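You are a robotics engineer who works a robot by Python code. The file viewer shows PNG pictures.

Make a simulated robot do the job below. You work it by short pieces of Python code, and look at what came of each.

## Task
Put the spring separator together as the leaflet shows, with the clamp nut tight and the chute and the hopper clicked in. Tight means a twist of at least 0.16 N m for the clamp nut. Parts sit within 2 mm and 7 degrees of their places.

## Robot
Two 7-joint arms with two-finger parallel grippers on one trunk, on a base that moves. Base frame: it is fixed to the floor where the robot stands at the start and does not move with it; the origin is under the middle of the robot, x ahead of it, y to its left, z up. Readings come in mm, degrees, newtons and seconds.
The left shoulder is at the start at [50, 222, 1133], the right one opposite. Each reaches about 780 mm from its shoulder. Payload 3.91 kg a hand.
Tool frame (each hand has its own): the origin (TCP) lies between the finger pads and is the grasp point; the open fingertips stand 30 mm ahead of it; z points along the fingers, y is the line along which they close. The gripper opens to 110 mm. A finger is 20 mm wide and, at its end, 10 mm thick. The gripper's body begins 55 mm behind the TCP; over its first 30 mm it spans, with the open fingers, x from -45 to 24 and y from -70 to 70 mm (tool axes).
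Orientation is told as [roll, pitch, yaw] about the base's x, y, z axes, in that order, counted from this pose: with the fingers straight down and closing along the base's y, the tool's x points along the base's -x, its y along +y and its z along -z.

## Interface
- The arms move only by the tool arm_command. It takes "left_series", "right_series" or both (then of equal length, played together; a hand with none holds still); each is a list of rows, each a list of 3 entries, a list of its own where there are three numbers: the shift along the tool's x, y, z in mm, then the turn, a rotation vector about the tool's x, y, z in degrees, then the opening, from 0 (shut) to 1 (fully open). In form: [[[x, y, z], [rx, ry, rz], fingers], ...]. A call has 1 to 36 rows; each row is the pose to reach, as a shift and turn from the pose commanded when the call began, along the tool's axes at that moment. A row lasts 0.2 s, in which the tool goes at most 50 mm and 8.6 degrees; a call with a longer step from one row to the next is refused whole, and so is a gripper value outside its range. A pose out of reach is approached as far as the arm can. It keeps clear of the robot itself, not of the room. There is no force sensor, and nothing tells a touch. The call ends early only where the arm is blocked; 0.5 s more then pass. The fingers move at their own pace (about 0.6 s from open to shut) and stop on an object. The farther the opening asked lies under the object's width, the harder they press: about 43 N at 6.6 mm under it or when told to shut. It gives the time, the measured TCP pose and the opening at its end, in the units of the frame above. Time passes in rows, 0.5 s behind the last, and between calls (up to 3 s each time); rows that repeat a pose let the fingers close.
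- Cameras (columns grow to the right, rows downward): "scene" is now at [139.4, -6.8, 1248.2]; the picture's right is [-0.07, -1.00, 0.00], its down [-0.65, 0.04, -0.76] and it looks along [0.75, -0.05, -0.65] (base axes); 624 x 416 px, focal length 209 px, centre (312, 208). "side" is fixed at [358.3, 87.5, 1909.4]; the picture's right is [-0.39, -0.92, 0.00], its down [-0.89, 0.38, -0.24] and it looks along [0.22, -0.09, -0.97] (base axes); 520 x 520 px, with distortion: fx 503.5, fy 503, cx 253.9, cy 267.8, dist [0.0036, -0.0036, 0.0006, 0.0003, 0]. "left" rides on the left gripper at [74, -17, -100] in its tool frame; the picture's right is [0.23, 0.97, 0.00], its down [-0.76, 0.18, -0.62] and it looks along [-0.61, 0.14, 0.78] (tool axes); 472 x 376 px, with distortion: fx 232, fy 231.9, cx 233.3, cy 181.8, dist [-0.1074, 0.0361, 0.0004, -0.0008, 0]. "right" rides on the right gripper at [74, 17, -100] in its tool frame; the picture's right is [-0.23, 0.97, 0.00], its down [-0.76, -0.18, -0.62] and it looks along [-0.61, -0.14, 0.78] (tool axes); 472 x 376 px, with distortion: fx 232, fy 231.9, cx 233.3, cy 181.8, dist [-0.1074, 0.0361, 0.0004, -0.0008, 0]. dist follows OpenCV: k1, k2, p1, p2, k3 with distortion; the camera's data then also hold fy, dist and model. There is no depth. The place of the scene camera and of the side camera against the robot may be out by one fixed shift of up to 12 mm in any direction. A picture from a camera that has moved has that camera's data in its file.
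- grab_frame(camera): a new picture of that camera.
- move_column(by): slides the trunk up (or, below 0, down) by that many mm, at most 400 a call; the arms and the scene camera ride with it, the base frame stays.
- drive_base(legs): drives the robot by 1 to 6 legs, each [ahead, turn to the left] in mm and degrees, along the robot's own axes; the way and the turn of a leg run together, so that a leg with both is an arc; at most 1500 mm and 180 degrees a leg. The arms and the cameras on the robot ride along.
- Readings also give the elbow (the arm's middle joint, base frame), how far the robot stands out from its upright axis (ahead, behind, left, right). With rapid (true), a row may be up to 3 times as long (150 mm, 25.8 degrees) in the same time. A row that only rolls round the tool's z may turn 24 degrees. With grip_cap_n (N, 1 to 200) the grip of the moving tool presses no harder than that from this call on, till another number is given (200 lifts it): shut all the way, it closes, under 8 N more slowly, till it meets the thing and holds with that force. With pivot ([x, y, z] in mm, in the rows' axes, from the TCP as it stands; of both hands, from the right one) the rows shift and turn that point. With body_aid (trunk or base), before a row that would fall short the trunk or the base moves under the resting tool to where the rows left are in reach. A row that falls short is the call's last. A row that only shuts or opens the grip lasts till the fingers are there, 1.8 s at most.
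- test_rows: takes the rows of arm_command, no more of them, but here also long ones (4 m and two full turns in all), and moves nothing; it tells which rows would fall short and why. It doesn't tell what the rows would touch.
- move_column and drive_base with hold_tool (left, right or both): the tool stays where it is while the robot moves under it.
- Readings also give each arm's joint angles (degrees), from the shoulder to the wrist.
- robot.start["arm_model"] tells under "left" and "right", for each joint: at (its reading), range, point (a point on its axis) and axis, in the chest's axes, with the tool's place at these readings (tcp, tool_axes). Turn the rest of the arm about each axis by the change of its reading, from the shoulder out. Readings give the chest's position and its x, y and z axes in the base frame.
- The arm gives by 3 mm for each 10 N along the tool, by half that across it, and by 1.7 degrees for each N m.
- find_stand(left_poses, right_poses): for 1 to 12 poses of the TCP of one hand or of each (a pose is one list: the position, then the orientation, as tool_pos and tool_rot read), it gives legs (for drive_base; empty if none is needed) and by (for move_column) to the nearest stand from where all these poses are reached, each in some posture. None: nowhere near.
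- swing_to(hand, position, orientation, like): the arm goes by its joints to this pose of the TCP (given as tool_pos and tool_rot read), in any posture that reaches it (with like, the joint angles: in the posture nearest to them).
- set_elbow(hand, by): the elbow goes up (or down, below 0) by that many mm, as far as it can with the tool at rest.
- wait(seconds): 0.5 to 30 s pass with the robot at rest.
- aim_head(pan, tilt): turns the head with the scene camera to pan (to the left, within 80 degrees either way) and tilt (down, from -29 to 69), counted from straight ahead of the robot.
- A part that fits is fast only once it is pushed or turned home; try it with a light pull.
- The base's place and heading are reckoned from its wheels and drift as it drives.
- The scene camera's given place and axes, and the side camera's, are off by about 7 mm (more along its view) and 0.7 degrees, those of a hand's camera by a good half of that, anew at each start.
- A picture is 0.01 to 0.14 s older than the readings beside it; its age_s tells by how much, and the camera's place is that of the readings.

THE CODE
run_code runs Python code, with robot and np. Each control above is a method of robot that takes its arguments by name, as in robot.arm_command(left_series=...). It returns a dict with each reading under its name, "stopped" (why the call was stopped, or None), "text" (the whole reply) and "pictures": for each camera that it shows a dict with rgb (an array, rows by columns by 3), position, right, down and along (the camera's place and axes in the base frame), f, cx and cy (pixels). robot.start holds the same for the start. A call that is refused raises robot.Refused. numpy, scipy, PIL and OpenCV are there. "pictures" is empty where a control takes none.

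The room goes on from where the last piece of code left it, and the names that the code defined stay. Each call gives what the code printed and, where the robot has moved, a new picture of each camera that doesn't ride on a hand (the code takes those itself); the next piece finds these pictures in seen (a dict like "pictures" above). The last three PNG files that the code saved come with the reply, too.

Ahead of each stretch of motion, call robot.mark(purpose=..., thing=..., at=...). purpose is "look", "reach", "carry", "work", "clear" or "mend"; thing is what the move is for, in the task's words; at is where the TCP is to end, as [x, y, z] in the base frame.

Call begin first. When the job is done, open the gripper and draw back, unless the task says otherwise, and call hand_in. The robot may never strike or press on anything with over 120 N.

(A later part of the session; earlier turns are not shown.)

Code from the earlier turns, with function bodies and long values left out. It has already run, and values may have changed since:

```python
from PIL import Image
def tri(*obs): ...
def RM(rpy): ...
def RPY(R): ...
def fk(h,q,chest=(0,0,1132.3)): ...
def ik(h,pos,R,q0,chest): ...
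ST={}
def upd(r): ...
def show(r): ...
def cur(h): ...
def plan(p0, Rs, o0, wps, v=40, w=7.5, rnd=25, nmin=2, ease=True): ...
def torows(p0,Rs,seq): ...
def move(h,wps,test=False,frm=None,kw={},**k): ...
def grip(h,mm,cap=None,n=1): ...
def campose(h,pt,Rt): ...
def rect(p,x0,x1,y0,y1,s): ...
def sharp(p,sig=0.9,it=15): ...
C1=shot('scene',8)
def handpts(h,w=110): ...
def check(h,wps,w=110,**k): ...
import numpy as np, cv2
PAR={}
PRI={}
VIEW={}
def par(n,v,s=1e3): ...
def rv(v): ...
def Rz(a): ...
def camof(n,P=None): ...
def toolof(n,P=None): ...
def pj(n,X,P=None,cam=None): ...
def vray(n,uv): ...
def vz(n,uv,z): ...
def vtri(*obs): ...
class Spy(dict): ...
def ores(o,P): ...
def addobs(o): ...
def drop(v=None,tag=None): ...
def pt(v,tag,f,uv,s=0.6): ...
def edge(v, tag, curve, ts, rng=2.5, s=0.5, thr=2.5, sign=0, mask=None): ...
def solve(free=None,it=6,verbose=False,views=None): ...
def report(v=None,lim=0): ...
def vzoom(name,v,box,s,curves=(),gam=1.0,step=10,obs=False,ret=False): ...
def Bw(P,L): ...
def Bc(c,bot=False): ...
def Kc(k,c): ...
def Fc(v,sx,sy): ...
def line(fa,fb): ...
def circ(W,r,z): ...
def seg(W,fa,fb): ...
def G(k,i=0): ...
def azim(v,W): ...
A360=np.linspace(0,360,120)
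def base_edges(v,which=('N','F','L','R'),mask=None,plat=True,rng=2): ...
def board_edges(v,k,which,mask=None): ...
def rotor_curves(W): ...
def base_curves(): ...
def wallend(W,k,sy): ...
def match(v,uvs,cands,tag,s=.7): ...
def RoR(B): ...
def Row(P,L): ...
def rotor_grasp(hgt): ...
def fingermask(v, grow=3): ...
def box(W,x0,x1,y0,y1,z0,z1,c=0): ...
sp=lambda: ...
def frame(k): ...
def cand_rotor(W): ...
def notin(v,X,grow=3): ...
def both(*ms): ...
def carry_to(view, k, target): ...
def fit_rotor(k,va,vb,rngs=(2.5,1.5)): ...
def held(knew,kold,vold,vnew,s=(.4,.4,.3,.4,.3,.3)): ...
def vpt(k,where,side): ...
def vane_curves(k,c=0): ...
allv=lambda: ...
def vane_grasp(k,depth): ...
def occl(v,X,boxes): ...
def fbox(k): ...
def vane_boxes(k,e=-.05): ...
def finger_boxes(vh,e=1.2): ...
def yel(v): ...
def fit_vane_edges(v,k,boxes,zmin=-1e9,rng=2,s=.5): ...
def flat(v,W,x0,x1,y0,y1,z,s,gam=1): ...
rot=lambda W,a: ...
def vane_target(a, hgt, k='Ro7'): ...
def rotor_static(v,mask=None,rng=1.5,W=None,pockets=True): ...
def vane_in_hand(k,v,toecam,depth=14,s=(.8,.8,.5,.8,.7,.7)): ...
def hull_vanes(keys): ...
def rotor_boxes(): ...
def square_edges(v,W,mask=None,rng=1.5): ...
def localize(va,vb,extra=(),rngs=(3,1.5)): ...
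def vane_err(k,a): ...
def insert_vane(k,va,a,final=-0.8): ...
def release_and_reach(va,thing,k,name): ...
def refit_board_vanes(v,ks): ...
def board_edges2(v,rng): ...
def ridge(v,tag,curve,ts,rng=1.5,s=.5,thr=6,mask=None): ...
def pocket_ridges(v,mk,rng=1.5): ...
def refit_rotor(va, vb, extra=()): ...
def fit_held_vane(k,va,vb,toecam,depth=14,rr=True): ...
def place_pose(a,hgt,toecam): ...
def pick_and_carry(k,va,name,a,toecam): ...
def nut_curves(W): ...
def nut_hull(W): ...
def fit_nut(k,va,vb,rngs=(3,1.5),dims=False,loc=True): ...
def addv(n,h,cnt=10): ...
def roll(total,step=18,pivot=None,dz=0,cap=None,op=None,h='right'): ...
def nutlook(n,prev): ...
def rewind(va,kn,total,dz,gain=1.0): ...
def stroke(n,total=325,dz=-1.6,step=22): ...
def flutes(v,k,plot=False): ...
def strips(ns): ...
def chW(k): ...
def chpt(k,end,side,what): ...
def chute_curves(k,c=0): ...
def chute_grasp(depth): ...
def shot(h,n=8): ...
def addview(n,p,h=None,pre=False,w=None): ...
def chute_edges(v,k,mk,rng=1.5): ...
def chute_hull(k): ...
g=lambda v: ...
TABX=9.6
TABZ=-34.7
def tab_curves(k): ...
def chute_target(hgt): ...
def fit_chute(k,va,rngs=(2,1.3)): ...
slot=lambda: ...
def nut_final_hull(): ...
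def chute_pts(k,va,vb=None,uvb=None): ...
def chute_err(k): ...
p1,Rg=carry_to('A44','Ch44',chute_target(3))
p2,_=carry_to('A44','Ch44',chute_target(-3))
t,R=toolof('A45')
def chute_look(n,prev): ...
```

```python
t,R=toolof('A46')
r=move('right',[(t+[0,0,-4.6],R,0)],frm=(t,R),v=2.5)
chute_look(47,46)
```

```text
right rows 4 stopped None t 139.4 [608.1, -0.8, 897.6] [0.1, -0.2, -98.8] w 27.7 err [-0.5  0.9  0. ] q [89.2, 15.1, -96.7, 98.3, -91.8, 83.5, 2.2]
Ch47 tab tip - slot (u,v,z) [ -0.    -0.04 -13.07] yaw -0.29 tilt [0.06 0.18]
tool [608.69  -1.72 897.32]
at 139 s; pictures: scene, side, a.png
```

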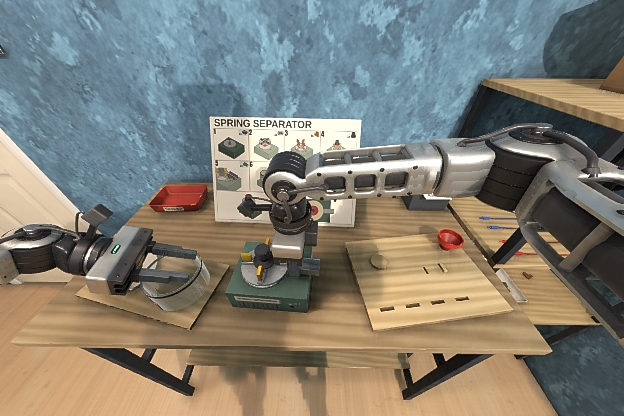

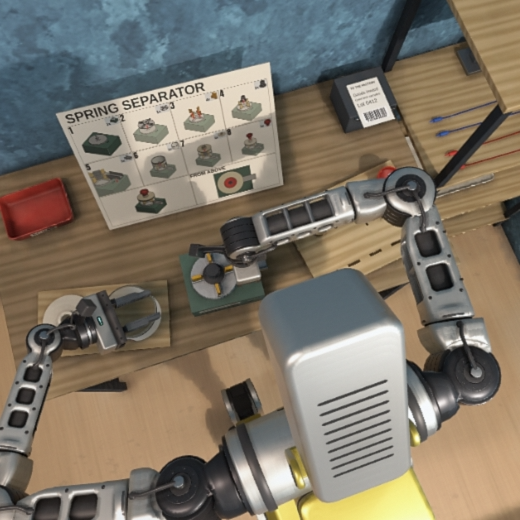

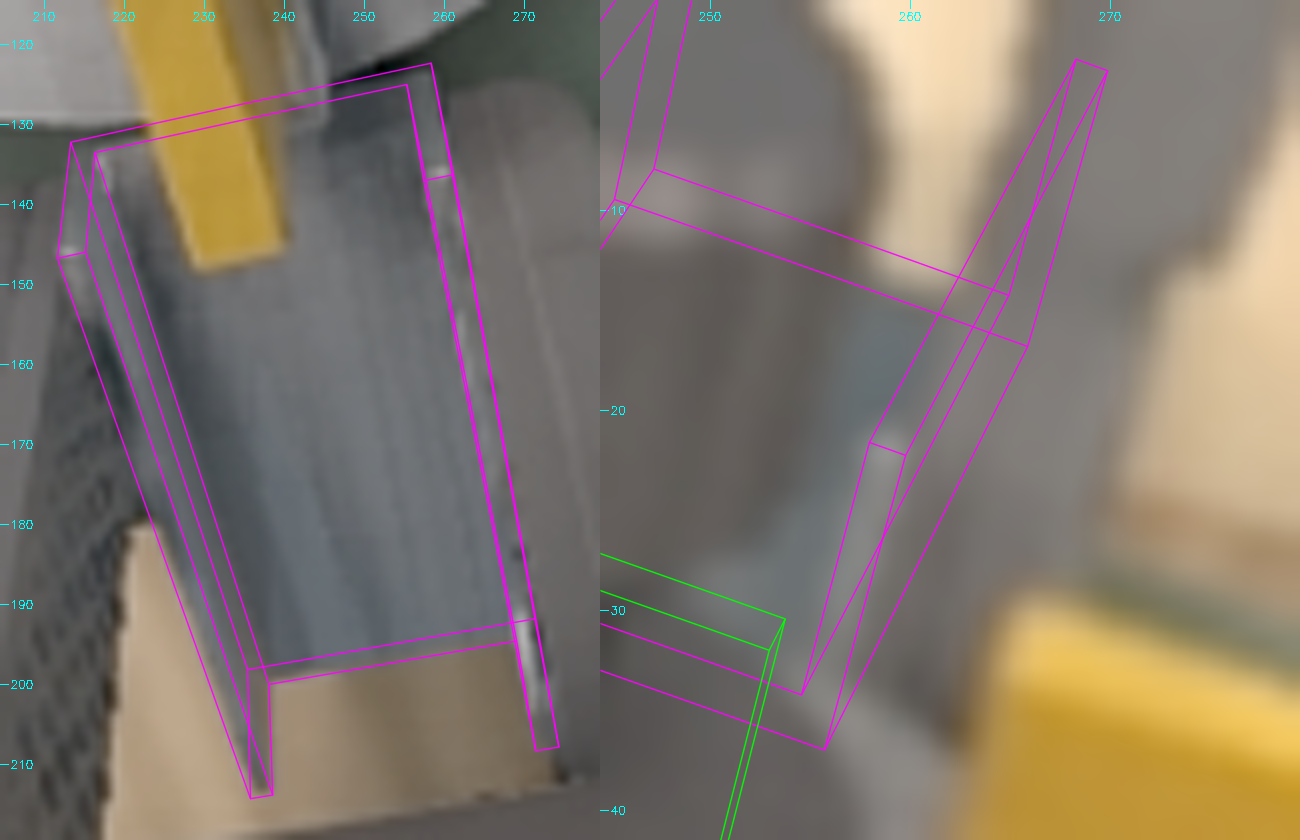

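```python
t,R=toolof('A47')
r=move('right',[(t+[0,0,-4.5],R,0)],frm=(t,R),v=2.5)
chute_look(48,47)
```

```text
right rows 3 stopped None t 140.1 [608.0, -0.8, 897.5] [0.2, -0.2, -98.9] w 27.7 err [-0.7  0.9  4.7] q [89.1, 15.1, -96.8, 98.4, -92.0, 83.4, 2.4]
Ch48 tab tip - slot (u,v,z) [ -0.01  -0.05 -13.1 ] yaw -0.35 tilt [0.07 0.05]
tool [608.56  -1.73 897.28]
at 140 s; pictures: scene, side, a.png
```

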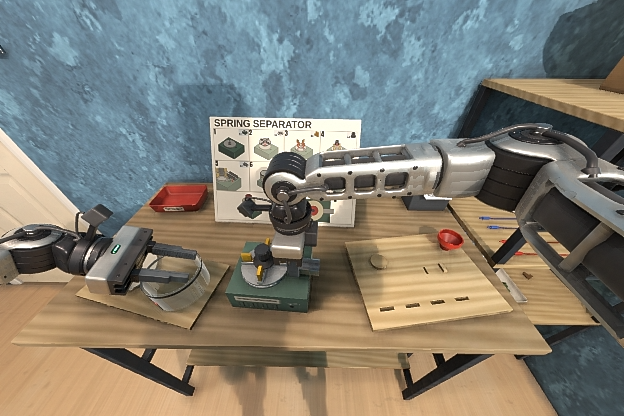

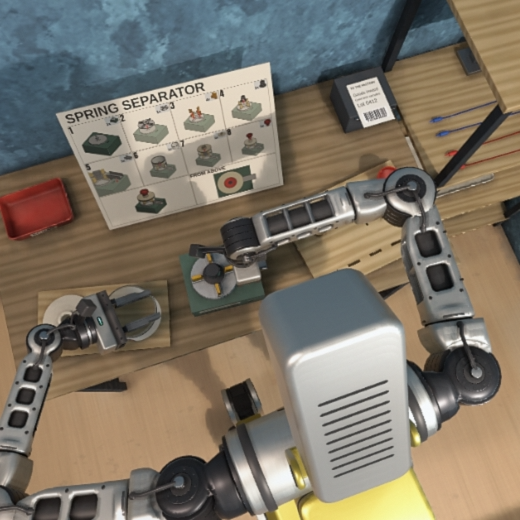

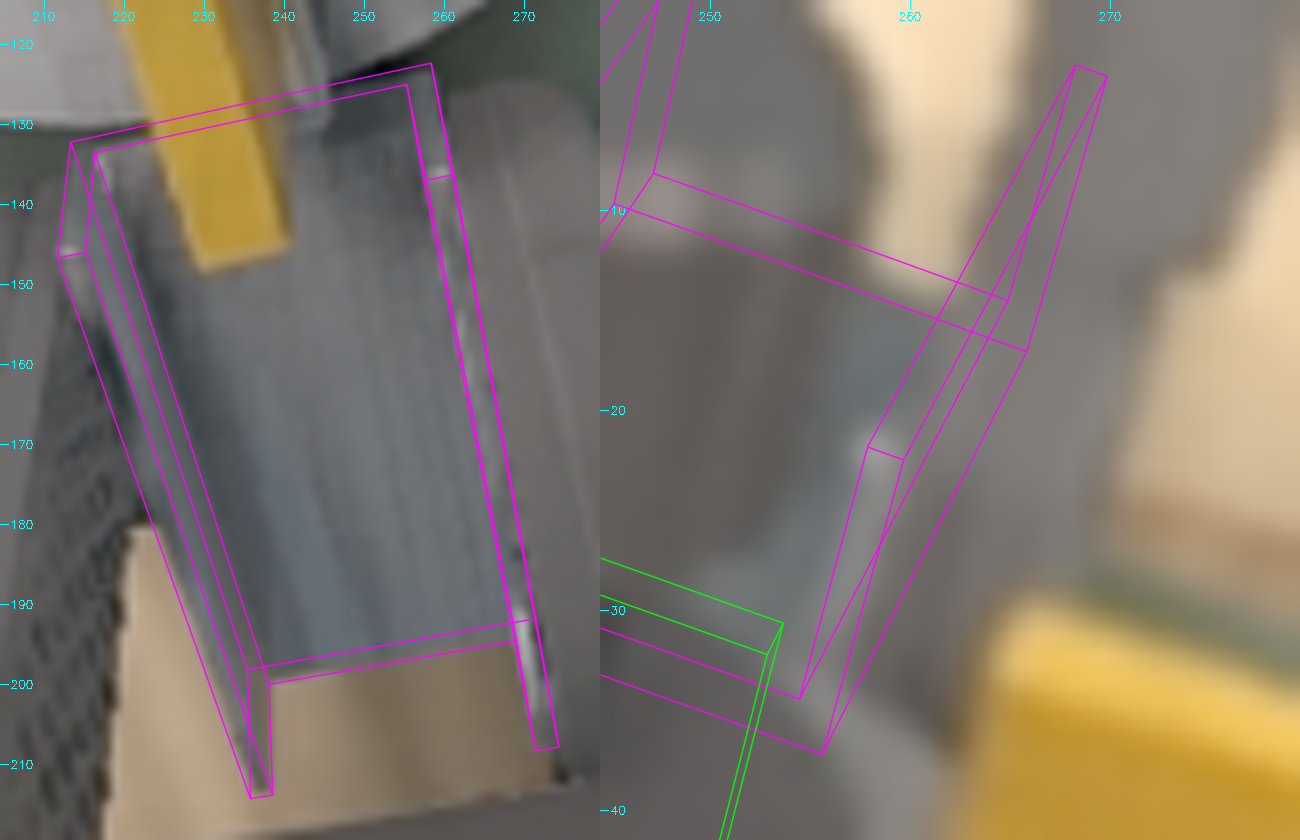

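```python
t,R=toolof('A48')
r=move('right',[(t+[0,0,10.4],R,0)],frm=(t,R),v=4)
chute_look(49,48)
```

```text
right rows 4 stopped None t 141.2 [608.1, -0.8, 897.5] [0.1, -0.3, -98.9] w 27.7 err [ -0.5   0.9 -10.2] q [89.3, 15.2, -96.7, 98.6, -91.9, 83.5, 2.5]
Ch49 tab tip - slot (u,v,z) [ -0.02  -0.06 -13.09] yaw -0.34 tilt [0.01 0.14]
tool [608.63  -1.69 897.3 ]
at 141 s; pictures: scene, side, a.png
```

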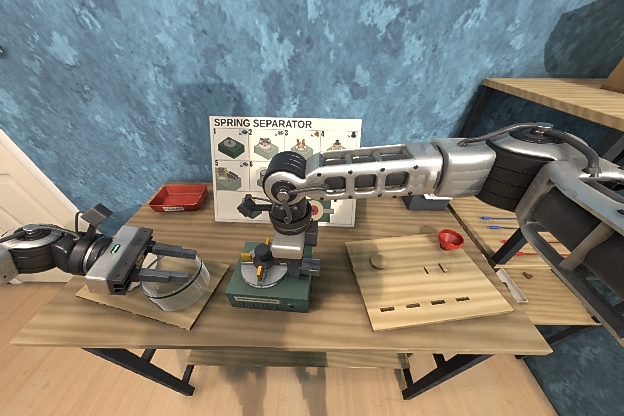

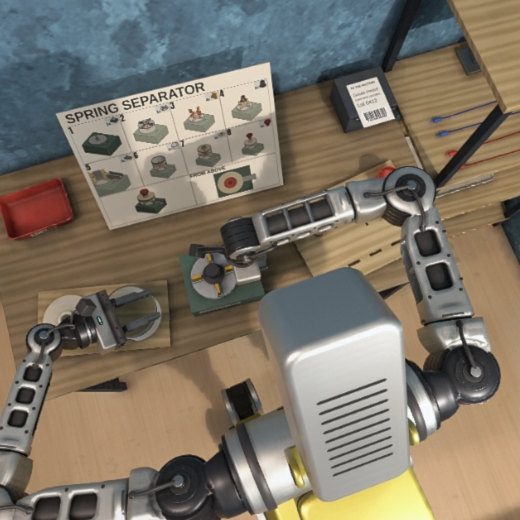

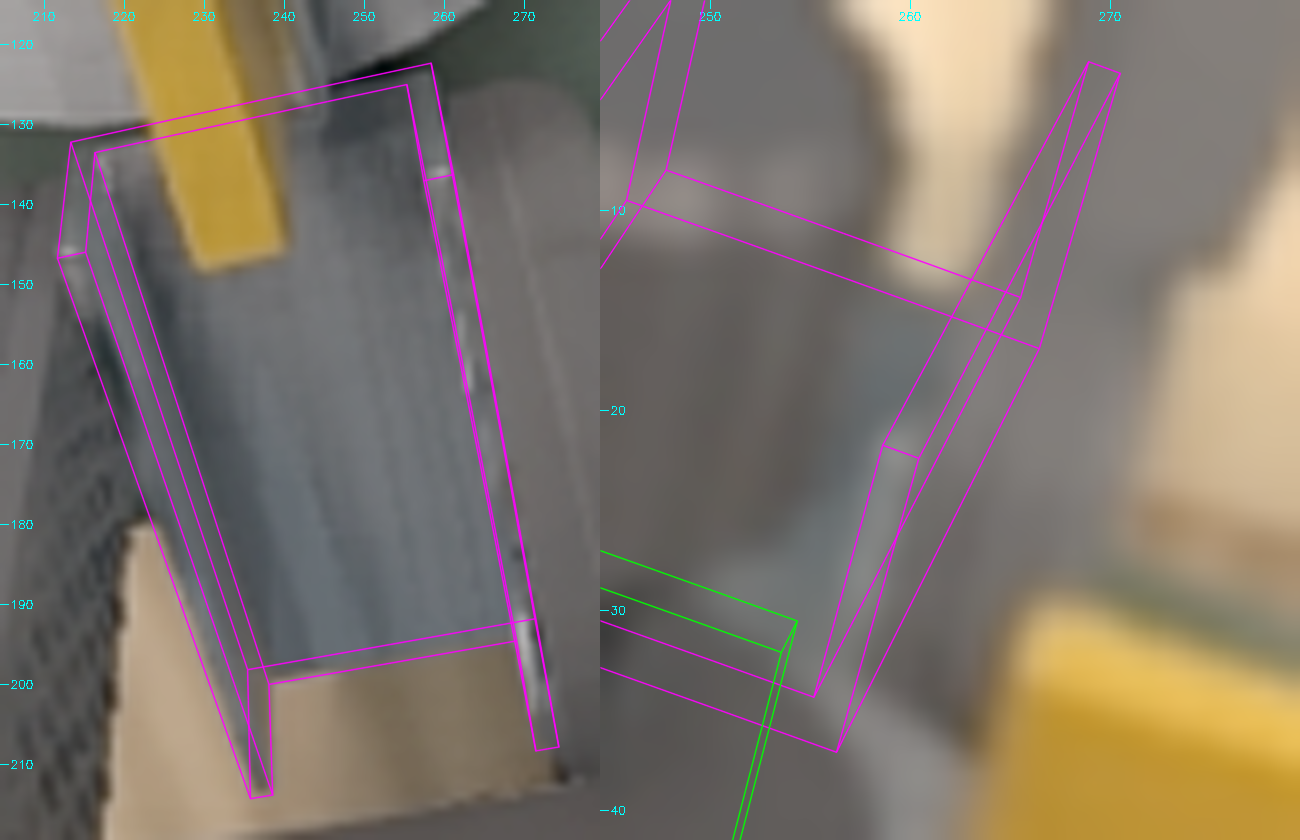

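```python
vzoom('a.png','L2',(310,0,460,135),8,gam=1.2)
vzoom('b.png','C2',(70,235,235,335),1)
addview('C1',C1);
Image.fromarray(np.hstack([vzoom('','C1',(90,240,215,320),8,ret=True),vzoom('','C0',(175,185,239,249),10,ret=True)])).save('b.png')
vzoom('c.png','A13',(340,0,472,170),7,gam=.8)
```

```text
at 141 s; pictures: a.png, b.png, c.png
```

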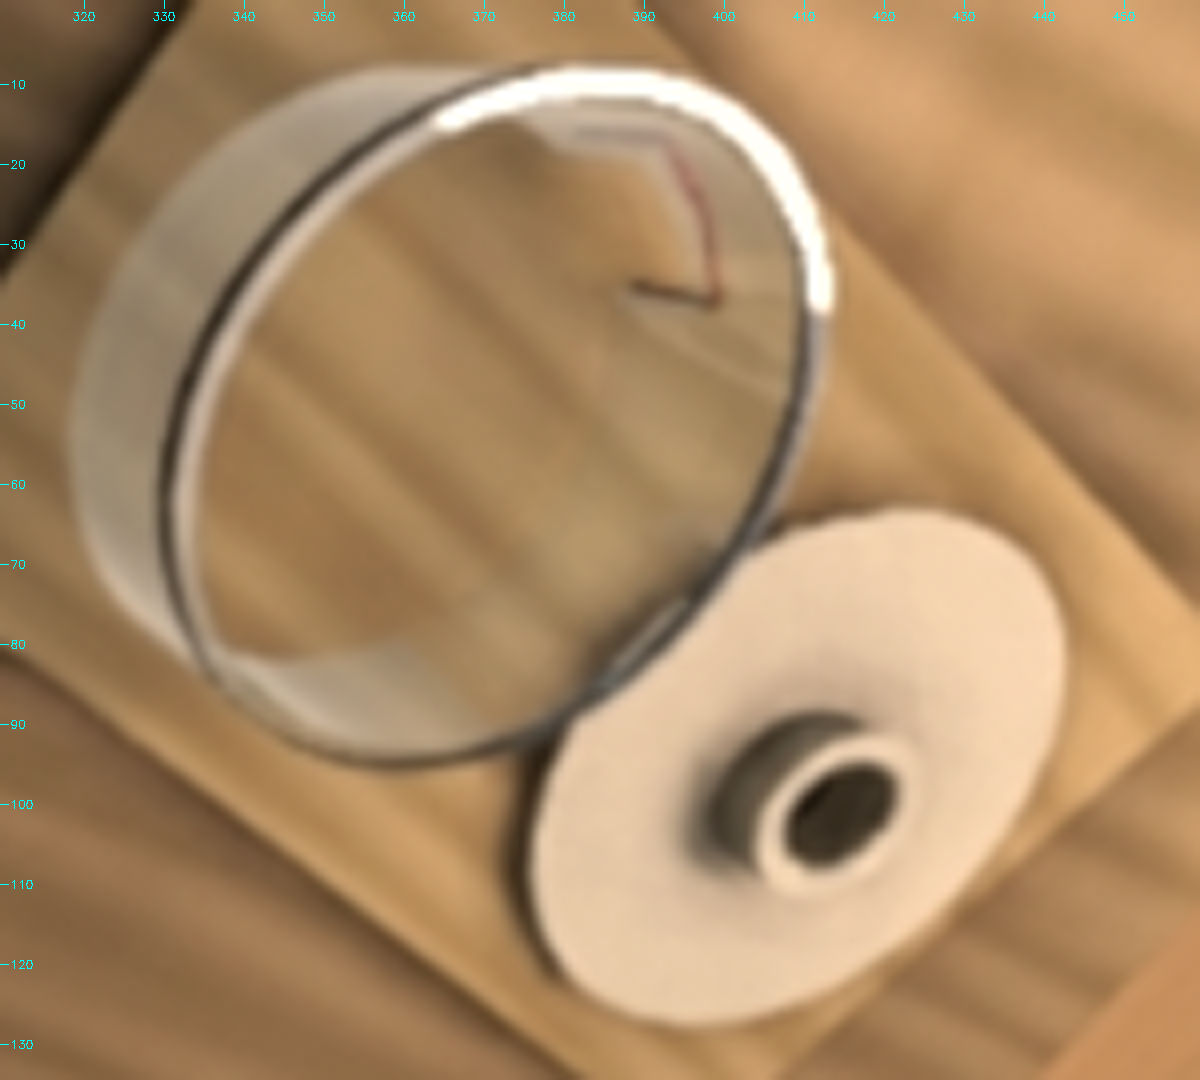

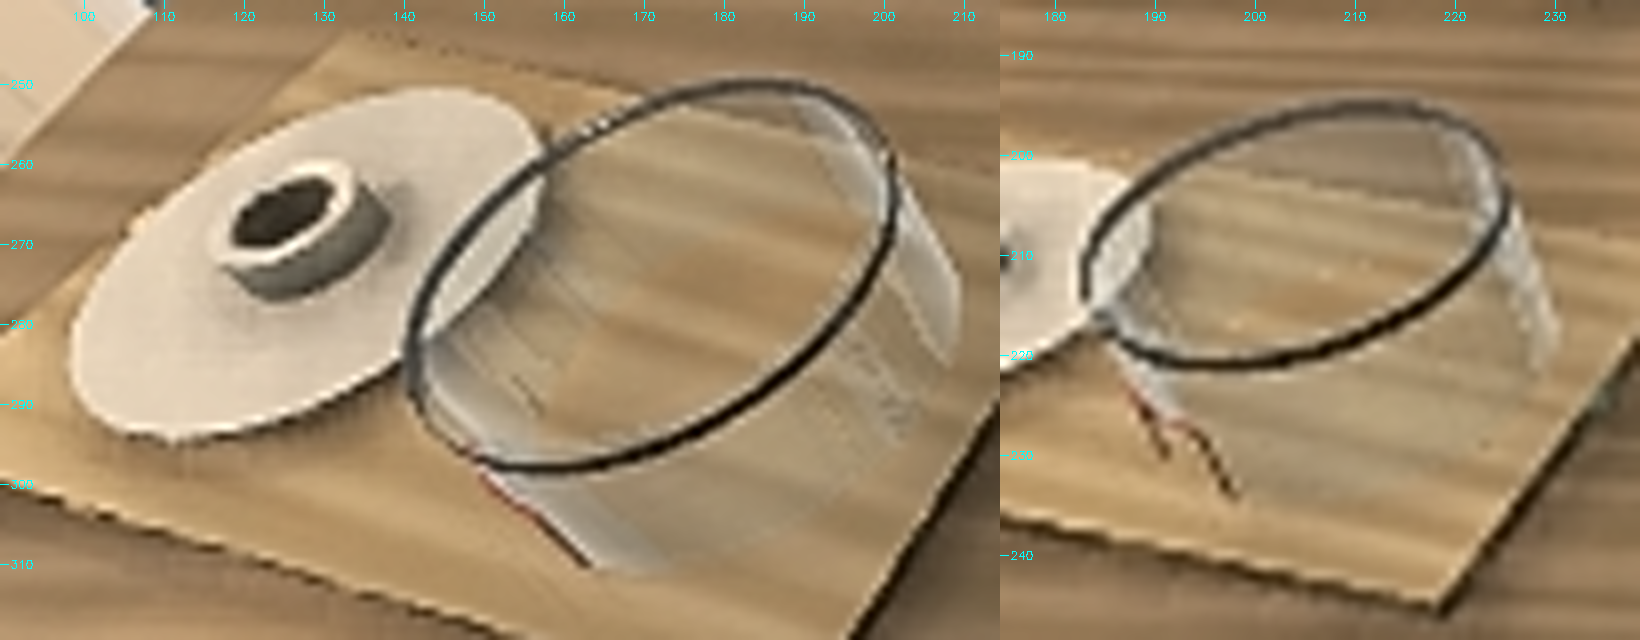

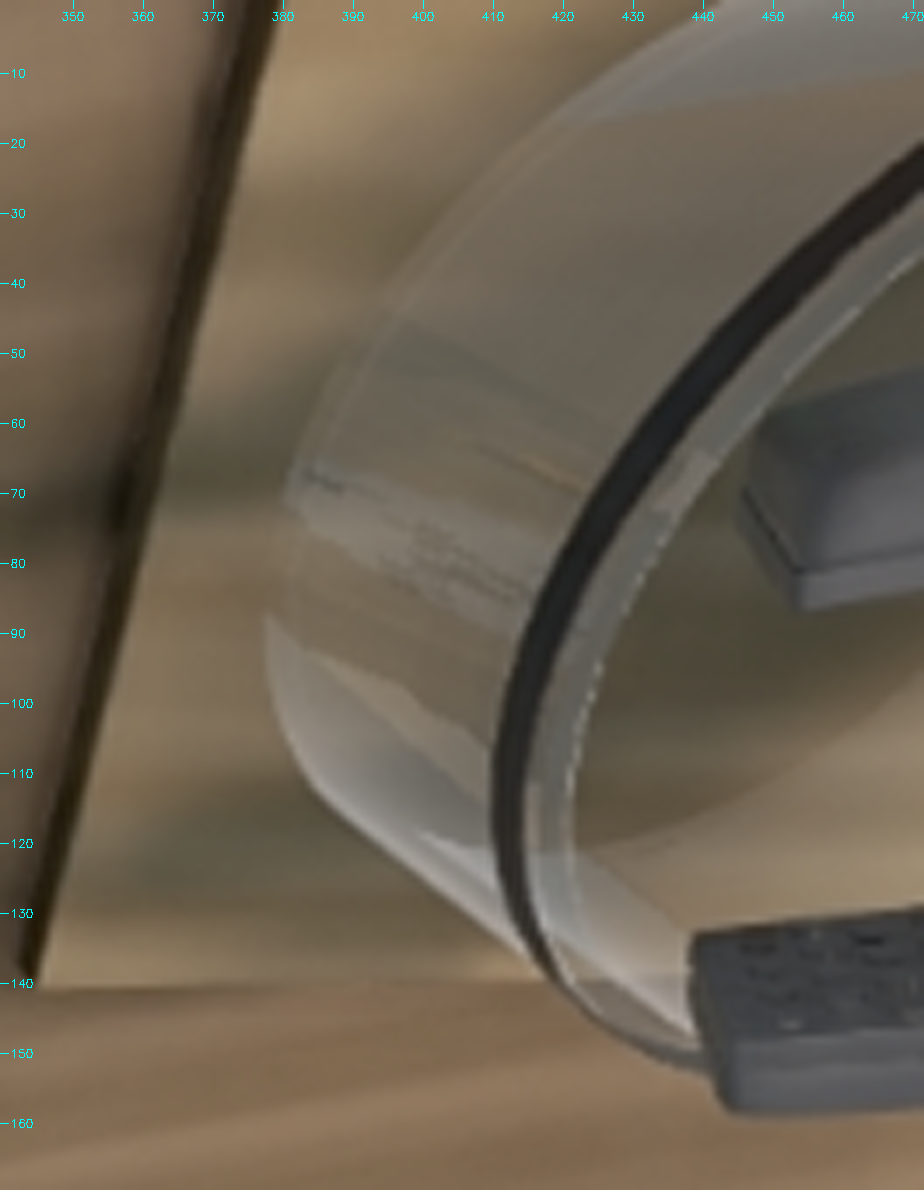

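```python
import inspect
show(ST['r'])
print(list(VIEW.keys()))
print({k:np.round(v,2).tolist() for k,v in PAR.items() if not k.startswith('v_') and len(k)<6})
```

```text
stopped None t 141.2
left [601.6, 226.4, 910.9] [-3.6, 66.0, 89.8] 40.0 [59.3, 76.6, -81.4, 102.5, -28.2, 54.5, -98.7] elb [338.4, 505.8, 1085.4]
right [608.1, -0.8, 897.5] [0.1, -0.3, -98.9] 27.7 [89.3, 15.2, -96.7, 98.6, -91.9, 83.5, 2.5] elb [555.3, -282.2, 1120.7]
chest [213.6, -1.8, 1127.2] base [217.8, -0.9, -0.1]
['L0', 'R0', 'C0', 'S0', 'R1', 'L2', 'A1', 'A2', 'B1', 'C2', 'S2', 'PL', 'A3', 'C3', 'A4', 'C4', 'B1s', 'L2s', 'A5', 'C5', 'B5', 'A6', 'B6', 'A7', 'B7', 'A8', 'B8', 'C8', 'A9', 'A10', 'B10', 'C10', 'A11', 'B11', 'A12', 'B12', 'C12', 'A13', 'B13', 'C13', 'A14', 'B14', 'A15', 'B15', 'A16', 'B16', 'A17', 'B17', 'A18', 'B18', 'A19', 'B19', 'A20', 'B20', 'A21', 'B21', 'C21', 'A22', 'A23', 'B23', 'C23', 'A24', 'B24', 'A25', 'B25', 'A26', 'B26', 'A27', 'B27', 'A28', 'B28', 'A29', 'B29', 'A30', 'B30', 'A31', 'B31', 'A32', 'B32', 'A33', 'B33', 'A34', 'B34', 'A35', 'B35', 'A36', 'B36', 'A37', 'B37', 'A38', 'B38', 'A39', 'B39', 'A40', 'B40', 'A41', 'B41', 'C41', 'A42', 'A43', 'C43', 'A44', 'B44', 'C44', 'B44s', 'A45', 'B45', 'A46', 'B46', 'A47', 'B47', 'A48', 'B48', 'A49', 'B49', 'C1']
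{'odo': [3.54, -0.95, -0.05], 'B': [617.99, 61.72, -8.46, 860.22], 'Bext': [-64.97, 64.91, -95.1, 64.92], 'ztab': [802.47], 'tip': [34.35], 'KR': [613.72, -289.89, 3.49, 811.21, 109.7, 149.93], 'KL': [637.75, 321.68, -17.57, 807.59, 73.44, 143.81], 'fing': [9.63, 30.14, 0.88], 'plat': [49.73, 6.17], 'Ro': [630.03, -216.76, 26.93, 822.77, 6.36, -6.84], 'Rd': [49.43, 0.0, 14.64, 12.13, 6.17, 8.16, 5.02, 48.15], 'Ro5': [616.59, 60.87, -8.03, 911.16, 0.64, 0.28], 'Rth': [4.16], 'Ro6': [618.35, 62.39, -8.41, 886.56, 0.21, 0.34], 'Ro7': [617.69, 61.69, -8.48, 871.63, -0.32, 0.26], 'Vd': [19.64, 28.81, 2.8, 18.55, 30.11], 'V1': [533.4, -201.0, 93.92, 833.81, -1.4, -0.46], 'V2': [535.01, -228.14, -86.63, 833.57, 0.52, -0.2], 'V3': [538.49, -283.83, -87.13, 833.38, 0.09, -0.58], 'V4': [543.59, -368.95, 93.48, 832.84, -1.28, -0.17], 'Ro8': [617.95, 61.75, -6.4, 871.69, -0.27, 0.12], 'H10': [610.67, 15.33, 81.29, 914.51, -0.51, 0.04], 'H11': [611.75, 15.65, 81.78, 901.97, 0.27, -0.3], 'P1': [611.75, 15.65, 81.78, 901.97, 0.27, -0.3], 'rid': [4.71, 8.3], 'H13': [573.15, 68.31, -6.77, 913.64, -0.2, -0.31], 'H14': [572.69, 67.63, -6.73, 901.86, -0.2, 0.3], 'P2': [572.69, 67.63, -6.73, 901.86, -0.2, 0.3], 'H16': [622.72, 105.87, -96.9, 914.81, 0.23, 0.2], 'H17': [622.76, 107.15, -96.77, 901.55, -0.27, -0.12], 'P3': [622.76, 107.15, -96.77, 901.55, -0.27, -0.12], 'H19': [665.47, 58.12, 173.33, 915.07, -0.22, 0.28], 'H20': [663.43, 56.26, 173.36, 901.39, 0.07, 0.27], 'P4': [663.43, 56.26, 173.36, 901.39, 0.07, 0.27], 'N': [583.52, -401.94, 0.0, 811.37, -0.32, -0.08], 'Nd': [23.16, 1.68, 15.48, 35.2, 14.0, 10.0], 'N23': [616.7, 58.78, 0.0, 906.23, -0.22, 0.21], 'N24': [620.05, 62.14, 0.47, 896.22, -0.33, 0.08], 'N25': [617.89, 62.26, 0.39, 898.03, -0.43, 0.15], 'N26': [617.87, 62.23, 0.43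, 898.01, -0.56, 0.17], 'N27': [618.12, 61.39, 0.37, 892.1, -0.57, 0.27], 'N28': [617.98, 62.08, 0.31, 889.46, -0.5, 0.03], 'N29': [617.94, 62.42, 35.52, 888.47, -0.32, -0.09], 'N30': [618.03, 62.19, 35.52, 888.44, -0.48, -0.15], 'N31': [617.95, 62.32, 35.52, 887.31, -0.47, -0.06], 'N32': [618.07, 62.25, 35.52, 887.36, -0.49, -0.03], 'N33': [617.95, 61.72, 35.52, 885.83, -0.36, 0.02], 'N34': [618.0, 61.99, 35.52, 885.97, -0.3, 0.01], 'N35': [617.91, 62.34, 35.52, 885.03, -0.31, 0.0], 'N36': [617.97, 61.99, 35.52, 884.9, -0.34, -0.05], 'N37': [618.02, 62.27, 35.52, 885.03, -0.47, -0.01], 'N38': [617.99, 61.9, 35.53, 884.42, -0.68, 0.08], 'N39': [617.68, 62.19, 35.53, 884.63, -0.71, -0.12], 'Cd': [61.62, 14.56, 2.14, 14.43, 2.84, 17.0], 'Ch': [614.71, -300.1, -86.76, 837.92, -0.04, 0.3], 'N40': [617.63, 62.27, 35.53, 884.69, -0.68, -0.18], 'Ch43': [614.41, -301.43, -86.82, 920.98, -0.06, 0.24], 'Ch44': [608.48, 9.38, -97.88, 899.84, 0.04, -0.32], 'Ch45': [610.38, 9.06, -98.75, 892.65, -0.17, 0.32], 'Ch46': [610.22, 8.92, -98.77, 886.69, 0.01, 0.1], 'Ch47': [610.3, 8.92, -98.75, 881.85, 0.06, 0.18], 'Ch48': [610.22, 8.91, -98.81, 881.82, 0.07, 0.05], 'Ch49': [610.26, 8.94, -98.8, 881.83, 0.01, 0.14]}
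at 141 s; pictures: none, as the robot has not moved
```

```python
import os
print(os.getcwd(), sorted(os.listdir('.'))[:200])
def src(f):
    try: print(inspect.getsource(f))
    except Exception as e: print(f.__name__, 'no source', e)
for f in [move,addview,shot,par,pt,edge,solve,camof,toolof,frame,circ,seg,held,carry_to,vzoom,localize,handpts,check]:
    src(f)
```

```text
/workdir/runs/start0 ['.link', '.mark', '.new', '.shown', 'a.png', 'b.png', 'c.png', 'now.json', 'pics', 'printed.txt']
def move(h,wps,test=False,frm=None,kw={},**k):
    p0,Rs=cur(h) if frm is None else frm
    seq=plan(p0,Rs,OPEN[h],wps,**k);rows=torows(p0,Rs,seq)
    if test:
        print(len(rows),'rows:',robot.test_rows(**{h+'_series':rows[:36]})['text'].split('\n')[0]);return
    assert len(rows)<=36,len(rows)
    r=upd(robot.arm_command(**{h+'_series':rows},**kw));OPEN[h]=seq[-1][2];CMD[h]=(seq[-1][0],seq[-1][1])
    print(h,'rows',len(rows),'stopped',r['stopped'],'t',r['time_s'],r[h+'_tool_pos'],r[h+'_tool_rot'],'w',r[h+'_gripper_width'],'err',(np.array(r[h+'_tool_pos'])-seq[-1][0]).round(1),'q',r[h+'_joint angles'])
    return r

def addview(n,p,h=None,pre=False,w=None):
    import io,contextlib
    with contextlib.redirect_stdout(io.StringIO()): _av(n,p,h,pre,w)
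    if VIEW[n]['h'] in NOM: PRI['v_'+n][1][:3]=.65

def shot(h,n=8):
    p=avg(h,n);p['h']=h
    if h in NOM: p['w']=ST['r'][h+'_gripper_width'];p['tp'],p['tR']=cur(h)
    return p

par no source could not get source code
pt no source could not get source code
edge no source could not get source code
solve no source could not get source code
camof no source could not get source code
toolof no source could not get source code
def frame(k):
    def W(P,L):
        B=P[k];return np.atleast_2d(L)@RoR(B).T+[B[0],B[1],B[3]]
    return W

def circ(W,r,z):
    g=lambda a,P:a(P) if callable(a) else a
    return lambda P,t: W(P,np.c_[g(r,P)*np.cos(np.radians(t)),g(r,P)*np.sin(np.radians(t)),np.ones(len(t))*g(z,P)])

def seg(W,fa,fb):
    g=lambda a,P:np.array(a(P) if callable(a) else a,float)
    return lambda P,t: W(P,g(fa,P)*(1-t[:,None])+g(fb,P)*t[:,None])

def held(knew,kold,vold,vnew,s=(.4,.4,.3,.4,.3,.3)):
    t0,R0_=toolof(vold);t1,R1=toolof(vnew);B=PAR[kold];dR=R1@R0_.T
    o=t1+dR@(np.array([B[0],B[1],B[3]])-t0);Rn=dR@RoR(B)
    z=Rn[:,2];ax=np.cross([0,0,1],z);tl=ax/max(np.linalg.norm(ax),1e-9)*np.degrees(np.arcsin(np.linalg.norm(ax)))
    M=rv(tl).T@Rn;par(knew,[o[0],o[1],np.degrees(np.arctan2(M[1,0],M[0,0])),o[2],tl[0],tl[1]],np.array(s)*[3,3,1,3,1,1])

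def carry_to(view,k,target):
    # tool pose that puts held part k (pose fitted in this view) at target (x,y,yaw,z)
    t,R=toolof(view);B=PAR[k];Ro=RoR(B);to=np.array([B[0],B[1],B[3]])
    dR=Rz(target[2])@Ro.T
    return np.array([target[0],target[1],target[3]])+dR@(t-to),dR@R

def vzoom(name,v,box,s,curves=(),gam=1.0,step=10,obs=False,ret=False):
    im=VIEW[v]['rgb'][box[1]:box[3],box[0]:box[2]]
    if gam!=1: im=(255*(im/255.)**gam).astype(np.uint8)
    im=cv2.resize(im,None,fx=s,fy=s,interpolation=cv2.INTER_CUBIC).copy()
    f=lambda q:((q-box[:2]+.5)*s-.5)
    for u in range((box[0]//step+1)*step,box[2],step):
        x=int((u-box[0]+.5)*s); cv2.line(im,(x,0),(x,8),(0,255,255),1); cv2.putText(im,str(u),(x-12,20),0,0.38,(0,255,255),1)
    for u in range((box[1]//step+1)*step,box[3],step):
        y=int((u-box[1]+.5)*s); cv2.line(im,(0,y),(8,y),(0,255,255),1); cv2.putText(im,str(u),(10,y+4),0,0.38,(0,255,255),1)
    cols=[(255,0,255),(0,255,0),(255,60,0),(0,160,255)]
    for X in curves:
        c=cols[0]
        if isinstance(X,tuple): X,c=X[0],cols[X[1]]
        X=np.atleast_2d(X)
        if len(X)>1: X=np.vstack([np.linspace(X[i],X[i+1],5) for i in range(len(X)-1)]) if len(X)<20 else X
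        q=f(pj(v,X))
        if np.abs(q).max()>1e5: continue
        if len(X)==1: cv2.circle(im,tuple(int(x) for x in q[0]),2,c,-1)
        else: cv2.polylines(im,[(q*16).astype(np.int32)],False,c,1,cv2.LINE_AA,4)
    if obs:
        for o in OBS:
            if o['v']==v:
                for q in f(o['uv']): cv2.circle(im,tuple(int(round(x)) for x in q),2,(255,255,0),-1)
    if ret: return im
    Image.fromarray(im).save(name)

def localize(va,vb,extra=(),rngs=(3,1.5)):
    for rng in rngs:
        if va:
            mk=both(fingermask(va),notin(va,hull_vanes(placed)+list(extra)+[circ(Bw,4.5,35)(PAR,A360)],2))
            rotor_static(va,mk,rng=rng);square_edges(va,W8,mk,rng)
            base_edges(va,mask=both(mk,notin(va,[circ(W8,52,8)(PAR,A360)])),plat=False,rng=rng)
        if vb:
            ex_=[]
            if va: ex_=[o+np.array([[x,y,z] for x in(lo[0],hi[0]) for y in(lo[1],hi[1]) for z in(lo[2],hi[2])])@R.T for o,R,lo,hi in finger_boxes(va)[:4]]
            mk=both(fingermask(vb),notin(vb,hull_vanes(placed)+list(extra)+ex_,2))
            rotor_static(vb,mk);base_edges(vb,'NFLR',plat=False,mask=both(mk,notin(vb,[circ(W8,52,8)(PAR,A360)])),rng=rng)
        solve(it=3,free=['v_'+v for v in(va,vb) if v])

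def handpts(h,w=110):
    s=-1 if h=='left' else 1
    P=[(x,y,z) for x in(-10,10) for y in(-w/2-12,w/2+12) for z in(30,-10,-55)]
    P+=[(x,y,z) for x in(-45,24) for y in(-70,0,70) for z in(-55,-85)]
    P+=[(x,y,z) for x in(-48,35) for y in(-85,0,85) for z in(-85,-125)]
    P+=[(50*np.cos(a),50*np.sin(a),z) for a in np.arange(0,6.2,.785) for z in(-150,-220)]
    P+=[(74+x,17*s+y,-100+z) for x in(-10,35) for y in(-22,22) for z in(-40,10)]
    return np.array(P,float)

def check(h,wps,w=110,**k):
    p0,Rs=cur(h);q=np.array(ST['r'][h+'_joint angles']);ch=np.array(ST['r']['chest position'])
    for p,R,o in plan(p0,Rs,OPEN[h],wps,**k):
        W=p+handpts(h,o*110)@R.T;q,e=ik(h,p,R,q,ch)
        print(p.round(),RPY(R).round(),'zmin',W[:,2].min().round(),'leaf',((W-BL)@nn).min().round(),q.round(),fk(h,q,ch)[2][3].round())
at 141 s; pictures: none, as the robot has not moved
```

```python
addview('C49',shot('scene',8)); addview('S49',shot('side',8))
print(VIEW['C49'].keys())
ims=[vzoom('x','L2',(300,0,472,150),5,ret=True)]
Image.fromarray(ims[0]).save('a.png')
Image.fromarray(cv2.resize(VIEW['C49']['rgb'],None,fx=2,fy=2,interpolation=cv2.INTER_CUBIC)).save('b.png')
Image.fromarray(cv2.resize(VIEW['S49']['rgb'],None,fx=2,fy=2,interpolation=cv2.INTER_CUBIC)).save('c.png')
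print(os.listdir('pics')[:10],len(os.listdir('pics')))
```

```text
dict_keys(['h', 'K', 'D', 'rgb', 'pre', 'w', 'f', 'R', 't'])
['1230_side.png', '738_right.png', '813_left.json', '986_left.png', '136_right.png', '753_left.json', '645_scene.json', '1113_right.json', '1183_right.png', '001_scene.png'] 2418
at 141 s; pictures: a.png, b.png, c.png
```

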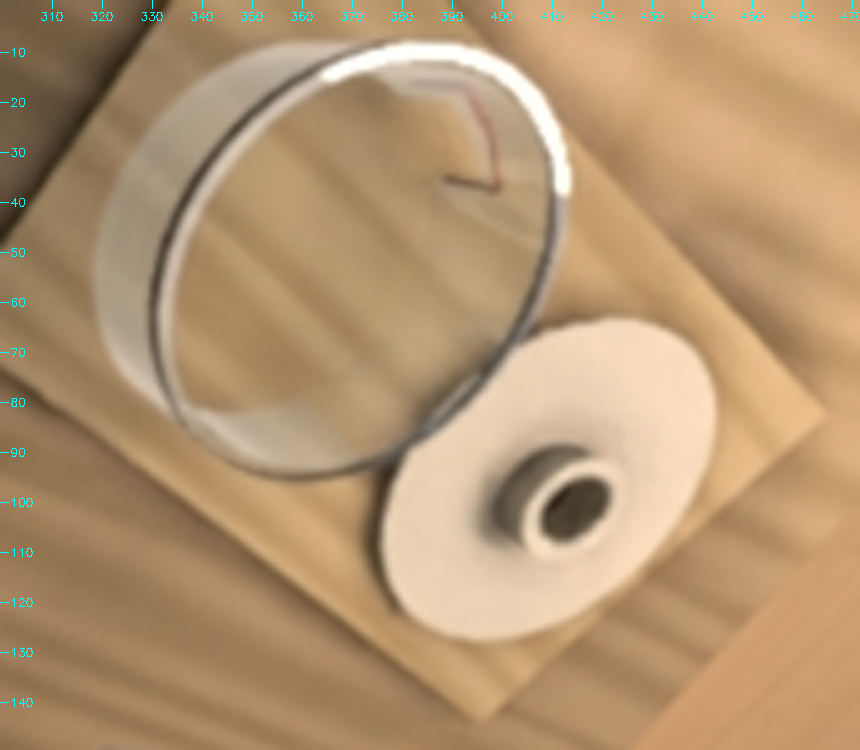

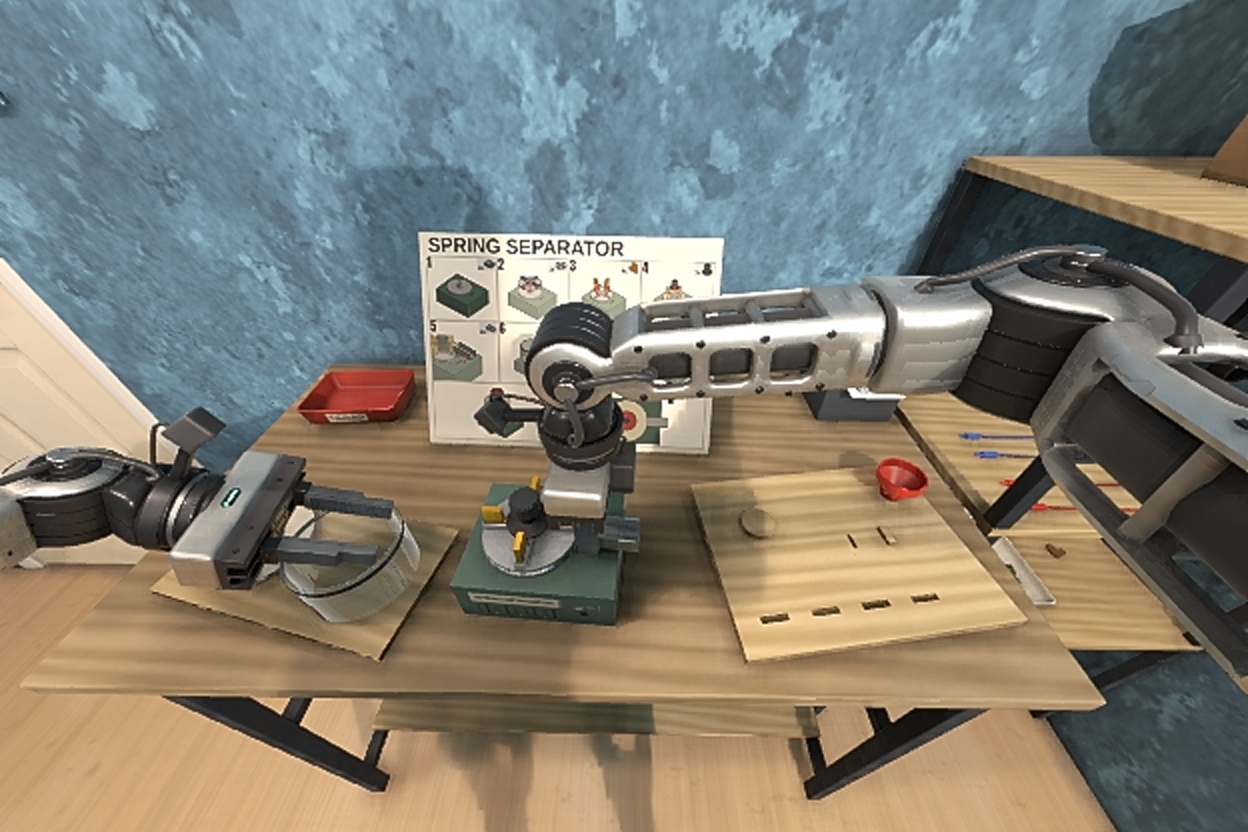

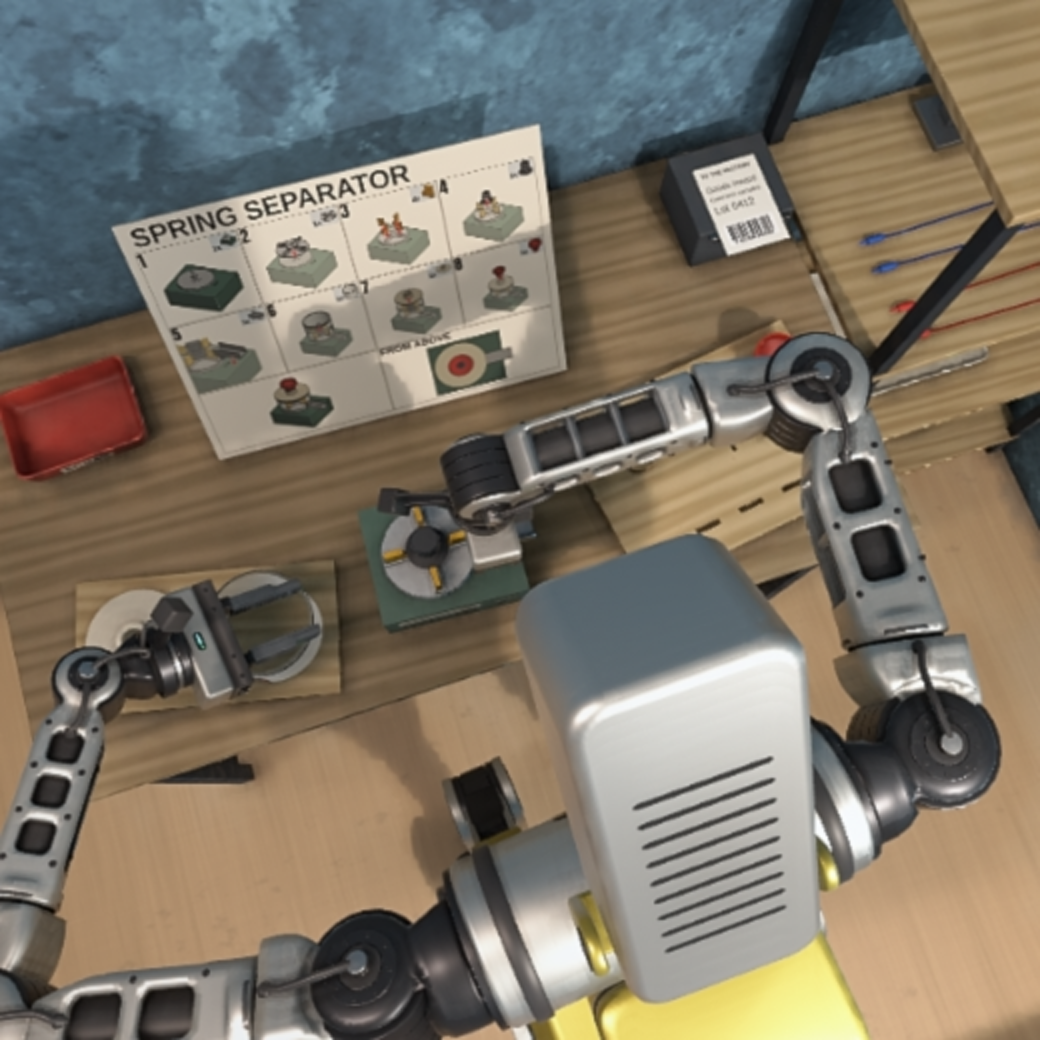

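```python
X=np.array([[682,-392,840.]])
tiles=[]
for v in ['A18','A2','A21','A43','C49','A22','A42','A15']:
    q=pj(v,X)[0]
    t,R=toolof(v) if v[0]=='A' else (None,None)
    print(v,q.round(1),None if t is None else t.round())
    hw=40 if v[0]=='A' else 20
    u0=int(np.clip(q[0]-hw,0,VIEW[v]['rgb'].shape[1]-2*hw));v0=int(np.clip(q[1]-hw,0,VIEW[v]['rgb'].shape[0]-2*hw))
    tiles.append(vzoom('x',v,(u0,v0,u0+2*hw,v0+2*hw),400//(2*hw),ret=True))
Image.fromarray(np.vstack([np.hstack(tiles[:4]),np.hstack(tiles[4:])])).save('a.png')
print(VIEW['PL']['rgb'].shape, VIEW['PL']['h'])
```

```text
A18 [438.1 154.6] [ 541. -359.  874.]
A2 [175.6 208.7] [ 614. -223.  970.]
A21 [335.4 189.1] [ 584. -401.  886.]
A43 [313.7 169.7] [ 615. -313.  935.]
C49 [448.  238.8] None
A22 [347.1 207.6] [ 585. -402.  863.]
A42 [338.7 232.2] [ 616. -311.  853.]
A15 [412.7 217.6] [ 540. -293.  874.]
(376, 472, 3) left
at 141 s; pictures: a.png
```

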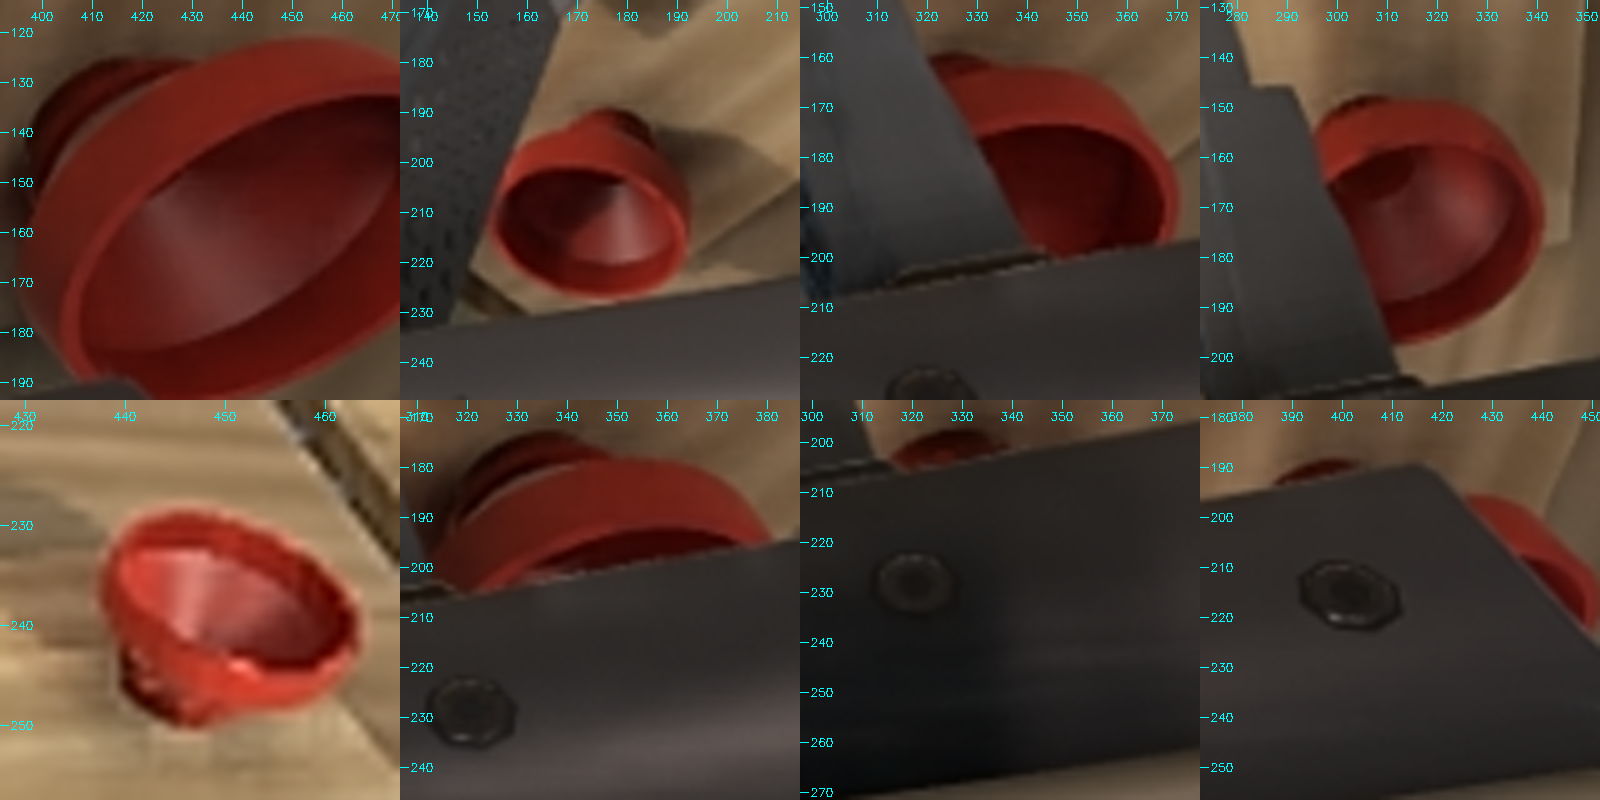

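```python
par('Ho',[682,-392,0,850,0,0],[20,20,.001,20,.5,.5]); par('Hd',[27,25,10],[5,5,5])
WH=frame('Ho')
print(G, A360[:5], len(A360))
def hop_curves(W):
    return [circ(W,G('Hd',0),0)(PAR,A360),(circ(W,G('Hd',1),0)(PAR,A360),1),(circ(W,G('Hd',0),lambda P:-P['Hd'][2])(PAR,A360),3)]
def hop_tiles(vs,W,k,hw=50,s=4):
    tiles=[]
    for v in vs:
        q=pj(v,W(PAR,[[0,0,-10]]))[0]; h_=hw if v[0] in'AB' else hw//2; s_=s if v[0] in 'AB' else 2*s
        u0=int(np.clip(q[0]-h_,0,VIEW[v]['rgb'].shape[1]-2*h_));v0=int(np.clip(q[1]-h_,0,VIEW[v]['rgb'].shape[0]-2*h_))
        tiles.append(vzoom('x',v,(u0,v0,u0+2*h_,v0+2*h_),s_,curves=hop_curves(W),ret=True,obs=True))
    return tiles
T=hop_tiles(['A18','A2','A21','A43','C49','A22'],WH,'Ho',50,5)
Image.fromarray(np.vstack([np.hstack(T[:3]),np.hstack(T[3:])])).save('a.png')
print([ (v,round(float(azim(v,WH)))) for v in ['A18','A2','A21','A43','C49','A22']])
```

```text
<function G at 0x7f1765feb2e0> [ 0.          3.02521008  6.05042017  9.07563025 12.10084034] 120
[('A18', 141), ('A2', 121), ('A21', 161), ('A43', 111), ('C49', 131), ('A22', 162)]
at 141 s; pictures: a.png
```

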